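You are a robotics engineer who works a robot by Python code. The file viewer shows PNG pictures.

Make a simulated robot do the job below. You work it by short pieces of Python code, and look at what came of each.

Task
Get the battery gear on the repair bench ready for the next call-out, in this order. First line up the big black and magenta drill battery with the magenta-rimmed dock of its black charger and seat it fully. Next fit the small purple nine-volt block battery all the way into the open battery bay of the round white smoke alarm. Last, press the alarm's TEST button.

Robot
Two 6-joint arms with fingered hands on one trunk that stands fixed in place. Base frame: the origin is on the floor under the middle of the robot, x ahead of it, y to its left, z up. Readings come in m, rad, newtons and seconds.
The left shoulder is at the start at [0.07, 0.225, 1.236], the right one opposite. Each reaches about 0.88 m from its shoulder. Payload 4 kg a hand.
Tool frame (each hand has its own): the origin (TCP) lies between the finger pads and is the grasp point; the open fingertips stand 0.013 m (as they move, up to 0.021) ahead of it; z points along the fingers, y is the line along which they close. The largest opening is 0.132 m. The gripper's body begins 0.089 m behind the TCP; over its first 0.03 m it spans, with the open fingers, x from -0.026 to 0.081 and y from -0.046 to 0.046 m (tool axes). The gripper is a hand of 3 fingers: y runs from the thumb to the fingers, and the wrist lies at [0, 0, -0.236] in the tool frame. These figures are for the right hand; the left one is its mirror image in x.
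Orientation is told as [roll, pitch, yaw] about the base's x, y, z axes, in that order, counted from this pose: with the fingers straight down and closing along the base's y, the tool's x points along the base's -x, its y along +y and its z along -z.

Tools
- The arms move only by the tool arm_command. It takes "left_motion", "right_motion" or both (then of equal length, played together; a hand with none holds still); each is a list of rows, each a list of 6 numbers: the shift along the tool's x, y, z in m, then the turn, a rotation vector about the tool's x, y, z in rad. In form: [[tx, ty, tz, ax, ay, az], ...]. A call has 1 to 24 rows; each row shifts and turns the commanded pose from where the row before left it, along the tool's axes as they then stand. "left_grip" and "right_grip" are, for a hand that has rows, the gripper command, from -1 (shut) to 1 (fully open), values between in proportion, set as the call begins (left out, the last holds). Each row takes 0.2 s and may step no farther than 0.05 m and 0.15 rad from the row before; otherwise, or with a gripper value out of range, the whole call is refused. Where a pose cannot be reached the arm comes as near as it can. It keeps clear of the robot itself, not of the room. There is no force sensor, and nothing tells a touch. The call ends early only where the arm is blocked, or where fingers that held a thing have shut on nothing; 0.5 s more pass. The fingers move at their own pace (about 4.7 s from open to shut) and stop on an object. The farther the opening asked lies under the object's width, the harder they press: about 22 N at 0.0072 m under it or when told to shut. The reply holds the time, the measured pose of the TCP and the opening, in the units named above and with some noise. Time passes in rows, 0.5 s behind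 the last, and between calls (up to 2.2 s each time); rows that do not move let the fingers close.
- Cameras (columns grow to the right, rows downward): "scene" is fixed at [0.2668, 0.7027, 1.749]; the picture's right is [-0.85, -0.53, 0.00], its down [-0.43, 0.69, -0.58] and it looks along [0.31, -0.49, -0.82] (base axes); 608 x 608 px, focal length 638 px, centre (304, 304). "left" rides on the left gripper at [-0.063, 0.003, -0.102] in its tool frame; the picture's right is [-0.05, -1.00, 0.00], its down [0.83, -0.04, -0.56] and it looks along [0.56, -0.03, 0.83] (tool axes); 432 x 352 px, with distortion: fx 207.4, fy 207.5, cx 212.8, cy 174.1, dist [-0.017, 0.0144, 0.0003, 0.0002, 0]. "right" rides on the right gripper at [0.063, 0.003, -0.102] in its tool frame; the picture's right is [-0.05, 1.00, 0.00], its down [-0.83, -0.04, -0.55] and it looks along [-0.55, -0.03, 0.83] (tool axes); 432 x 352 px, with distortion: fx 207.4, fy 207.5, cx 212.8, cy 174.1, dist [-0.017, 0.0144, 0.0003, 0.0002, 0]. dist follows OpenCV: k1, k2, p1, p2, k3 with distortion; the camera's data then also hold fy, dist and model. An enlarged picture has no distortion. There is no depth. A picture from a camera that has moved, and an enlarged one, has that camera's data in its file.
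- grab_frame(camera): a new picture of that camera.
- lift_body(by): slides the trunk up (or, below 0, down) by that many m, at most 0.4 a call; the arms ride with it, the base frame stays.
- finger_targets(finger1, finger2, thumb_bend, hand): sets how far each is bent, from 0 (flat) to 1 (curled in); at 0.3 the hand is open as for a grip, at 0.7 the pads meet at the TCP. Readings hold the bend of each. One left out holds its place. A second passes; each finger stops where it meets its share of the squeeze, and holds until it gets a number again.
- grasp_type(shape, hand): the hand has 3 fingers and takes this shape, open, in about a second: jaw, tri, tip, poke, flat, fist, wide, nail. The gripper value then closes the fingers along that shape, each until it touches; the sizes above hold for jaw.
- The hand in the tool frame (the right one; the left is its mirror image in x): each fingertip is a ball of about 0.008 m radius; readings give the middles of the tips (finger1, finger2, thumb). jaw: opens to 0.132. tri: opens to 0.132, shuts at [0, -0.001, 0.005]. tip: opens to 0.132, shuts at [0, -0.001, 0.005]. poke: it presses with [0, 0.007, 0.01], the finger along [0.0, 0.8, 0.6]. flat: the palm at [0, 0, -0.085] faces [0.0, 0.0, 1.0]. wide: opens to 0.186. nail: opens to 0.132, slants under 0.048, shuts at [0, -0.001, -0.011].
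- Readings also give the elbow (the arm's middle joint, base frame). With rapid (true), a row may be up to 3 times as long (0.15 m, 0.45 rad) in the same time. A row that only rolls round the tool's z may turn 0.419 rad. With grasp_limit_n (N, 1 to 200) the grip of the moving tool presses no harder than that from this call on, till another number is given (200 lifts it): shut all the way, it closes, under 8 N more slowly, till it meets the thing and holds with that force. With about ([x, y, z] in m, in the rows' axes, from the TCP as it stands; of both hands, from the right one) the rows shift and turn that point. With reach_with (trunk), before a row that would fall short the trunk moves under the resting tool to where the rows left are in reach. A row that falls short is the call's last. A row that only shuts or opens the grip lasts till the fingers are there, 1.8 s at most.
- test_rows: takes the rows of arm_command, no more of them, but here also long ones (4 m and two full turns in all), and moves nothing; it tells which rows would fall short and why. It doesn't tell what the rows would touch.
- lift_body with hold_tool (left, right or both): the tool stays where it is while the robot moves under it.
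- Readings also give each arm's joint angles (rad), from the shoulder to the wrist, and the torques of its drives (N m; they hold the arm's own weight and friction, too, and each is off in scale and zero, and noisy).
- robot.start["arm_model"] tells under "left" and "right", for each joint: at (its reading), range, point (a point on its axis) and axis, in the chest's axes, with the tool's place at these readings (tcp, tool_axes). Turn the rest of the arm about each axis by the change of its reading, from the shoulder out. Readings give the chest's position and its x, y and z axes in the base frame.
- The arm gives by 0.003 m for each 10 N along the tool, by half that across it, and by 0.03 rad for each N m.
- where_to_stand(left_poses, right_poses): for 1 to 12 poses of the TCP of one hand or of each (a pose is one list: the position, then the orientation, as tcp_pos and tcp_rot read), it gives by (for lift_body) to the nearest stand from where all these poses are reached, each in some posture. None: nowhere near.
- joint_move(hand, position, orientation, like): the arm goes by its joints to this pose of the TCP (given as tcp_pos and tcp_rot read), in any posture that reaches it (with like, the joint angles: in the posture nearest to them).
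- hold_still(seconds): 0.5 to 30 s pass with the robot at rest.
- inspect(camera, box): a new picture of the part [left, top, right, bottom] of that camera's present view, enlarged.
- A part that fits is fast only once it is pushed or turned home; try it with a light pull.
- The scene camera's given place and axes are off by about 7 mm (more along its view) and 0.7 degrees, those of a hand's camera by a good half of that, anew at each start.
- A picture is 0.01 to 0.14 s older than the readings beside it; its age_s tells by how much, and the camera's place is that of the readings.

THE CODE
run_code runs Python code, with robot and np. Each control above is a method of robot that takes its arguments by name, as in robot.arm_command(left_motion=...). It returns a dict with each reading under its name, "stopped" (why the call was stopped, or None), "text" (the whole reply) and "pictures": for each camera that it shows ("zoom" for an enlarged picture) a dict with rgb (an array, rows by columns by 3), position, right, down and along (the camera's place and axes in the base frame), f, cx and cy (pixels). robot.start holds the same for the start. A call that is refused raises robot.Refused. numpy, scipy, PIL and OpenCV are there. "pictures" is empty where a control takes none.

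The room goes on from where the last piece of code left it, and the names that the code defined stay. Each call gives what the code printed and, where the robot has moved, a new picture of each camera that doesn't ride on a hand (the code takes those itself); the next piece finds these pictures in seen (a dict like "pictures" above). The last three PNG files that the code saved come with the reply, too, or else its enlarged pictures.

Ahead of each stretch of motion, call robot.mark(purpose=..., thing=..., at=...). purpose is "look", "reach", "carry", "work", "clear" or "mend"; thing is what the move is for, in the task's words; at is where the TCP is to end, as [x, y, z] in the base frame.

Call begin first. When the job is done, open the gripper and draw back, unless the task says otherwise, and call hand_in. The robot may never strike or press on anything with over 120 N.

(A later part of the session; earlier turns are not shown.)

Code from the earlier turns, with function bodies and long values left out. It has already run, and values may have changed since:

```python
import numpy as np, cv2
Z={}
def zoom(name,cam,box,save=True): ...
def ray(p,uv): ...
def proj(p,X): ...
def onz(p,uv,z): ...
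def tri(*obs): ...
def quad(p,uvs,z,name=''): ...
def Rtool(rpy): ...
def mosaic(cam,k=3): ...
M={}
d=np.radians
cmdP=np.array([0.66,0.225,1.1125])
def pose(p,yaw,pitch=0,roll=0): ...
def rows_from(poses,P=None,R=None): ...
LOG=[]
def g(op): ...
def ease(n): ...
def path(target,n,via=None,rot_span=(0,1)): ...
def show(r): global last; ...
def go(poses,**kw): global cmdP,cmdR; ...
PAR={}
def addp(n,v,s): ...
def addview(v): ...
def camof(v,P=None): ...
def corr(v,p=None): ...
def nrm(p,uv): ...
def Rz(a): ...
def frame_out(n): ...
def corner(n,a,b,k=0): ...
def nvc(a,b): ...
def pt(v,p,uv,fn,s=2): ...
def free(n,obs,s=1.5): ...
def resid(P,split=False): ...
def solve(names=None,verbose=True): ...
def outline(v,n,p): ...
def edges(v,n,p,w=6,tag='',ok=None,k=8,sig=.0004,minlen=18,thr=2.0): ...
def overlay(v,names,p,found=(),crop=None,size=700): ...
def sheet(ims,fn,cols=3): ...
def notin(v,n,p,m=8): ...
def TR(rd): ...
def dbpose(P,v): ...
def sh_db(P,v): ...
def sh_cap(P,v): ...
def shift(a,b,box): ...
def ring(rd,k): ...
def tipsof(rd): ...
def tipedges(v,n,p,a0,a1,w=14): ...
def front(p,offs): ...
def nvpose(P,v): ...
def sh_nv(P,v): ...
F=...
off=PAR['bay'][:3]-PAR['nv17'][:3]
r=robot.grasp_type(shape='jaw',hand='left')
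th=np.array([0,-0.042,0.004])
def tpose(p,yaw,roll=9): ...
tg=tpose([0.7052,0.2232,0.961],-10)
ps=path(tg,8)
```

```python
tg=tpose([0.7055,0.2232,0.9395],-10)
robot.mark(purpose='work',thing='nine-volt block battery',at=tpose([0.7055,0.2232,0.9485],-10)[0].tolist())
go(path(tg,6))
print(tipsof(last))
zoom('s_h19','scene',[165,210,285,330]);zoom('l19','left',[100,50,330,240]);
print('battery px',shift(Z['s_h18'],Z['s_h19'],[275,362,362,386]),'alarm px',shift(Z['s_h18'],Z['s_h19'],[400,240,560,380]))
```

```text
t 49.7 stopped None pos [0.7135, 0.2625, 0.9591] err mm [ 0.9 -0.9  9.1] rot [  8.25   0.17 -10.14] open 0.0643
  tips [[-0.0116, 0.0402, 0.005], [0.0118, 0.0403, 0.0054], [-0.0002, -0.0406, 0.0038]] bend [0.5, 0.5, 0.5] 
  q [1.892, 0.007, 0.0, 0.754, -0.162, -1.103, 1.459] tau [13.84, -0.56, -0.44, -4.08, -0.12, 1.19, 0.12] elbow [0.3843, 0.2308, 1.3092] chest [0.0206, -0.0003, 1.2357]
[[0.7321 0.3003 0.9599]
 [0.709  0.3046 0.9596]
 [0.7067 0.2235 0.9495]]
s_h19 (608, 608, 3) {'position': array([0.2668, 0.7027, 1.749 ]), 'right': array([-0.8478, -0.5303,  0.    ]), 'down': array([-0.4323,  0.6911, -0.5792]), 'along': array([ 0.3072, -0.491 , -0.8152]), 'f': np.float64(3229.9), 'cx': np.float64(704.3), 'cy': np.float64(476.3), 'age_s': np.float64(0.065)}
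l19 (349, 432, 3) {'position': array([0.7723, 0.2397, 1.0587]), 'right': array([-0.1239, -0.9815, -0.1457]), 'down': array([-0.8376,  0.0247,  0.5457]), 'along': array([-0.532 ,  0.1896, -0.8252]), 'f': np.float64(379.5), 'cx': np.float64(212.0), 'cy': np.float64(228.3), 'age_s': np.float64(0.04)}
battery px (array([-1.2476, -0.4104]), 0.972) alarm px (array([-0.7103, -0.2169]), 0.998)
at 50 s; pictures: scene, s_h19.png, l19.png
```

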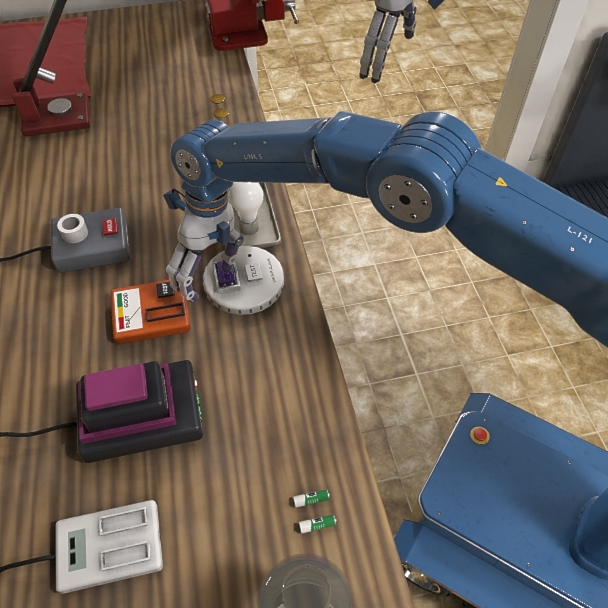

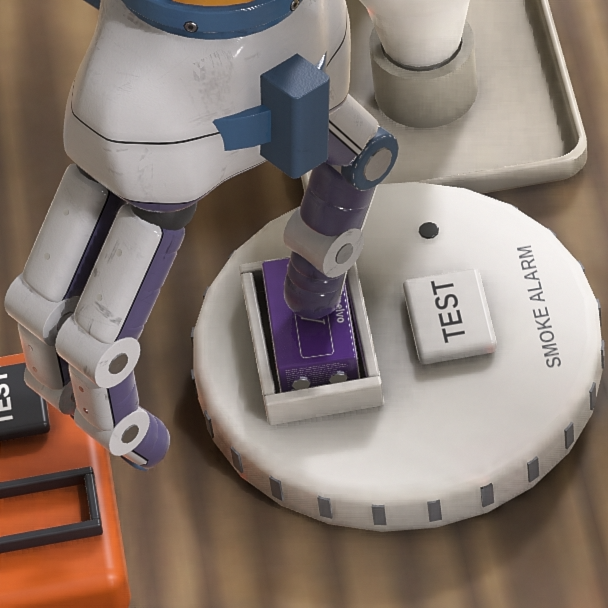

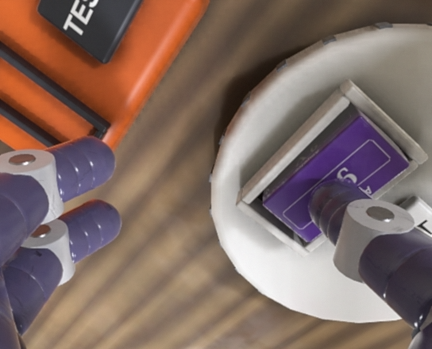

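```python
tg=tpose([0.6728,0.1915,0.948],5)
robot.mark(purpose='reach',thing="alarm's TEST button",at=tg[0].tolist())
up=tpose([0.7055,0.2232,0.985],-10)[0];ov=tpose([0.674,0.1925,0.98],5)[0]
ps=path(tg,10,via=[up,up*0.8+ov*0.2,ov],rot_span=(0.2,0.9))
print(np.array([p+R@th for p,R in ps]))
go(ps);print(tipsof(last))
zoom('s_h20','scene',[190,225,300,335],save=False)
tg=tpose([0.6728,0.1915,0.9275],5)
robot.mark(purpose='work',thing="alarm's TEST button",at=tpose([0.6728,0.1915,0.934],5)[0].tolist())
go(path(tg,6));print(tipsof(last))
zoom('s_h21','scene',[190,225,300,335]);zoom('l21','left',[170,40,400,230]);
```

```text
[[0.7055 0.2232 0.9444]
 [0.7049 0.2228 0.9556]
 [0.7029 0.2211 0.9674]
 [0.6997 0.2171 0.9755]
 [0.6936 0.2109 0.9782]
 [0.6859 0.2036 0.9755]
 [0.679  0.1972 0.9687]
 [0.6751 0.1932 0.9596]
 [0.6731 0.1917 0.9515]
 [0.6728 0.1915 0.948 ]]
t 51.9 stopped None pos [0.6693, 0.2334, 0.9592] err mm [0.1 1.2 0.7] rot [8.94 0.06 4.93] open 0.0658
  tips [[-0.0116, 0.0402, 0.005], [0.0118, 0.0403, 0.0054], [0.0, -0.042, 0.0042]] bend [0.5, 0.5, 0.5] 
  q [2.051, -0.058, 0.0, 1.072, -0.155, -0.986, 1.794] tau [20.2, -0.21, -0.34, -7.39, -0.08, 0.07, -0.06] elbow [0.3706, 0.2059, 1.3578] chest [0.0239, -0.001, 1.2354]
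[[0.6774 0.2747 0.9605]
 [0.6541 0.2729 0.9601]
 [0.6728 0.1927 0.9485]]
s_h20 (608, 608, 3) {'position': array([0.2668, 0.7027, 1.749 ]), 'right': array([-0.8478, -0.5303,  0.    ]), 'down': array([-0.4323,  0.6911, -0.5792]), 'along': array([ 0.3072, -0.491 , -0.8152]), 'f': np.float64(3523.5), 'cx': np.float64(630.1), 'cy': np.float64(436.7), 'age_s': np.float64(0.058)}
t 53.6 stopped None pos [0.67, 0.232, 0.9442] err mm [ 0.8 -0.2  6.2] rot [ 8.25 -0.17  5.04] open 0.0645
  tips [[-0.0116, 0.0402, 0.005], [0.0118, 0.0403, 0.0054], [-0.0004, -0.0409, 0.0038]] bend [0.5, 0.5, 0.5] 
  q [2.014, -0.052, 0.0, 1.054, -0.147, -0.963, 1.792] tau [15.5, -0.27, -0.49, -5.36, -0.14, 0.91, 0.13] elbow [0.3751, 0.2097, 1.3448] chest [0.022, -0.0007, 1.2347]
[[0.678  0.2734 0.9451]
 [0.6547 0.2715 0.9446]
 [0.6739 0.1923 0.9346]]
s_h21 (608, 608, 3) {'position': array([0.2668, 0.7027, 1.749 ]), 'right': array([-0.8478, -0.5303,  0.    ]), 'down': array([-0.4323,  0.6911, -0.5792]), 'along': array([ 0.3072, -0.491 , -0.8152]), 'f': np.float64(3523.5), 'cx': np.float64(630.1), 'cy': np.float64(436.7), 'age_s': np.float64(0.049)}
l21 (349, 432, 3) {'position': array([0.734 , 0.2266, 1.0457]), 'right': array([ 0.1394, -0.9798, -0.143 ]), 'down': array([-0.8191, -0.1953,  0.5393]), 'along': array([-0.5564,  0.042 , -0.8299]), 'f': np.float64(379.8), 'cx': np.float64(83.2), 'cy': np.float64(246.8), 'age_s': np.float64(0.023)}
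at 54 s; pictures: scene, s_h21.png, l21.png
```

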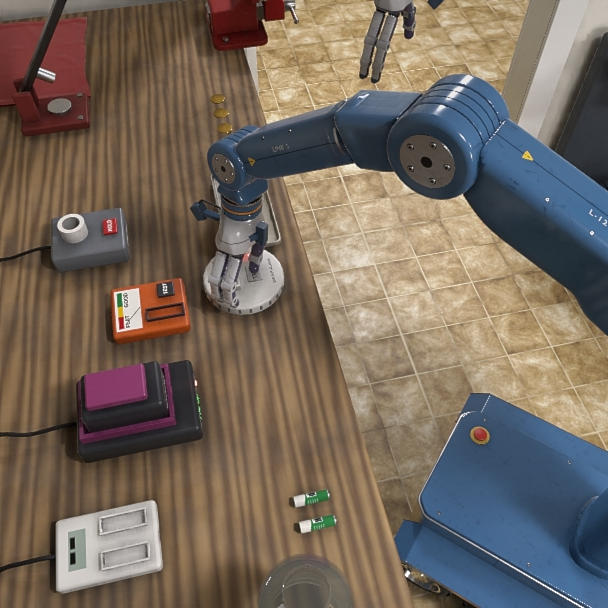

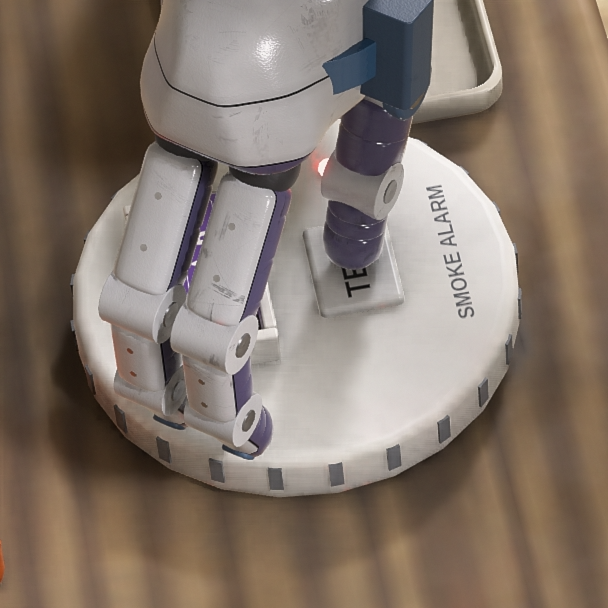

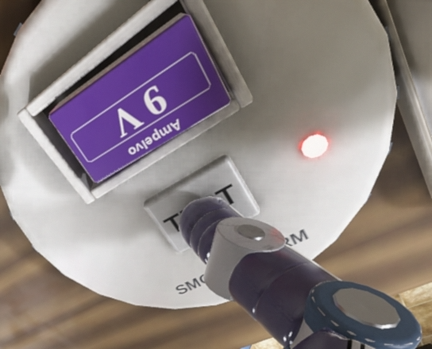

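```python
tg=pose([0.655,0.222,1.11],0,0)
robot.mark(purpose='clear',thing="alarm's TEST button",at=tg[0].tolist())
go(path(tg,9,via=[[0.669,0.232,1.06]]),left_grip=1)
zoom('s_al2','scene',[195,230,295,330]);zoom('s_dock2','scene',[65,340,215,490])
print('alarm px',shift(Z['s_al'],Z['s_al2'],[300,140,510,330]),'charger px',shift(Z['s_dock'],Z['s_dock2'],[380,320,580,440]))
s=robot.grab_frame(camera='scene')['pictures']['scene']
for n,b in dict(bulb=[228,175,285,245],tester=[105,275,195,345],aa=[285,485,345,540],white=[50,495,168,595],bottle=[255,550,360,606],grey=[45,205,135,275]).items():print(n,shift(robot.start['pictures']['scene'],s,b))
zoom('l_end','left',[160,0,295,125]);
```

```text
t 55.8 stopped None pos [0.6518, 0.2221, 1.1112] err mm [-3.2  0.1  1.2] rot [0.11 0.23 0.11] open 0.1308
  tips [[-0.0115, 0.0743, 0.0051], [0.0115, 0.0736, 0.0046], [-0.0002, -0.0752, 0.0041]] bend [0.3, 0.3, 0.31] 
  q [2.356, -0.009, 0.0, 1.141, 0.003, -1.197, 1.578] tau [18.78, -0.83, -0.49, -7.46, 0.03, 0.13, 0.02] elbow [0.3212, 0.2244, 1.4436] chest [0.0231, 0.0006, 1.2368]
s_al2 (608, 608, 3) {'position': array([0.2668, 0.7027, 1.749 ]), 'right': array([-0.8478, -0.5303,  0.    ]), 'down': array([-0.4323,  0.6911, -0.5792]), 'along': array([ 0.3072, -0.491 , -0.8152]), 'f': np.float64(3875.9), 'cx': np.float64(662.7), 'cy': np.float64(449.9), 'age_s': np.float64(0.058)}
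s_dock2 (608, 608, 3) {'position': array([0.2668, 0.7027, 1.749 ]), 'right': array([-0.8478, -0.5303,  0.    ]), 'down': array([-0.4323,  0.6911, -0.5792]), 'along': array([ 0.3072, -0.491 , -0.8152]), 'f': np.float64(2583.9), 'cx': np.float64(968.7), 'cy': np.float64(-145.9), 'age_s': np.float64(0.058)}
alarm px (array([-1.5332, -0.6024]), 0.996) charger px (array([-0.2137,  0.259 ]), 0.965)
bulb (array([0.7918, 0.6606]), 0.87)
tester (array([ 0.0159, -0.0102]), 1.0)
aa (array([ 0.0051, -0.0501]), 0.999)
white (array([0.0359, 0.1371]), 0.997)
bottle (array([-0.0306, -0.0161]), 0.999)
grey (array([ 0.0145, -0.0026]), 0.999)
l_end (349, 432, 3) {'position': array([0.7167, 0.2241, 1.2135]), 'right': array([ 0.0526, -0.9986, -0.004 ]), 'down': array([-0.8293, -0.0459,  0.5569]), 'along': array([-0.5564, -0.0261, -0.8305]), 'f': np.float64(576.1), 'cx': np.float64(174.9), 'cy': np.float64(485.9), 'age_s': np.float64(0.033)}
at 56 s; pictures: scene, s_al2.png, s_dock2.png, l_end.png
```

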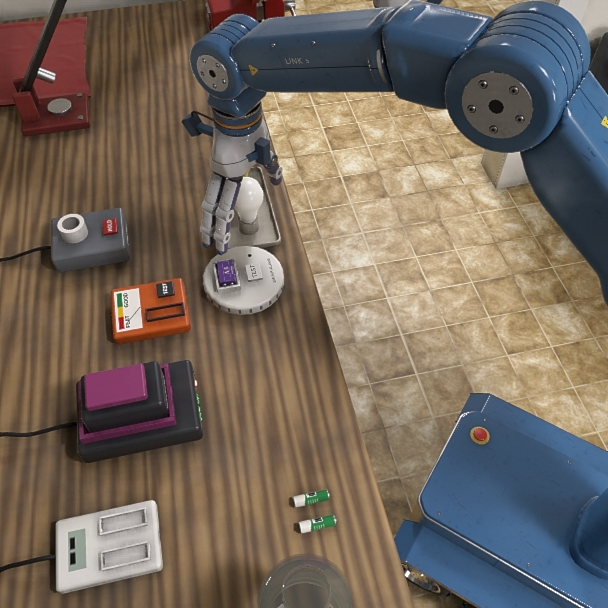

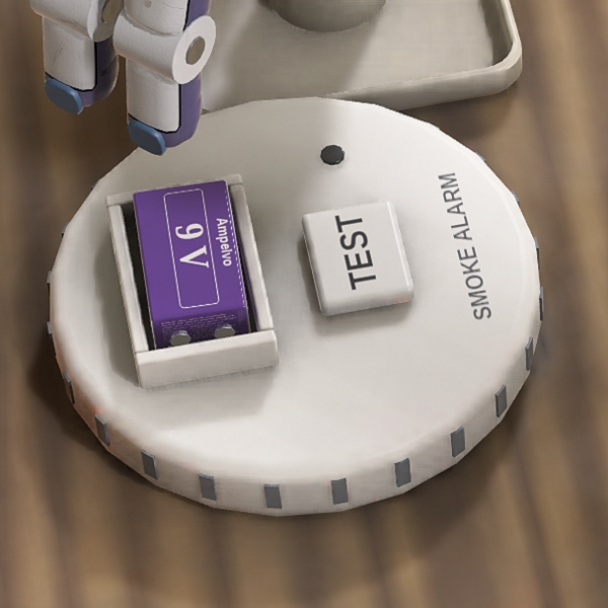

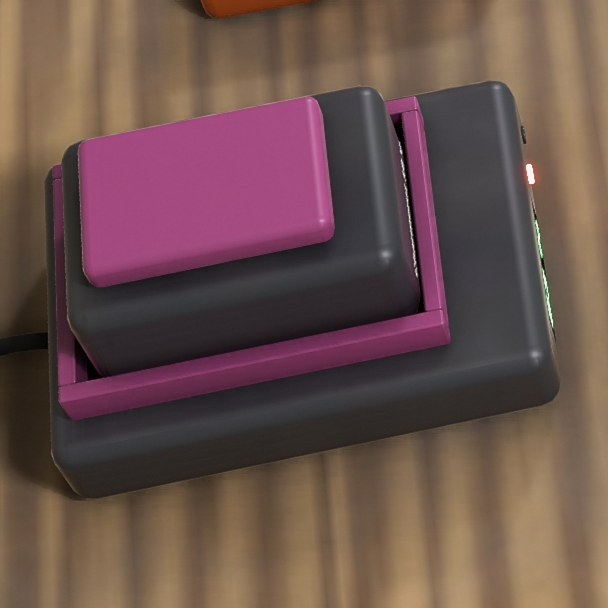

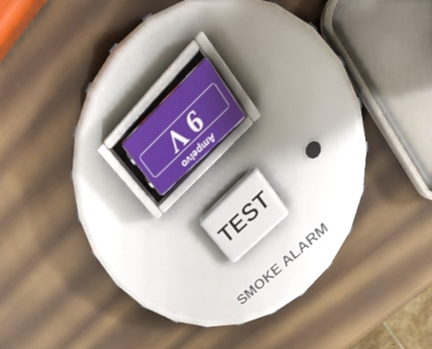

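Request:
hand_in()

```text
Handed in.
```

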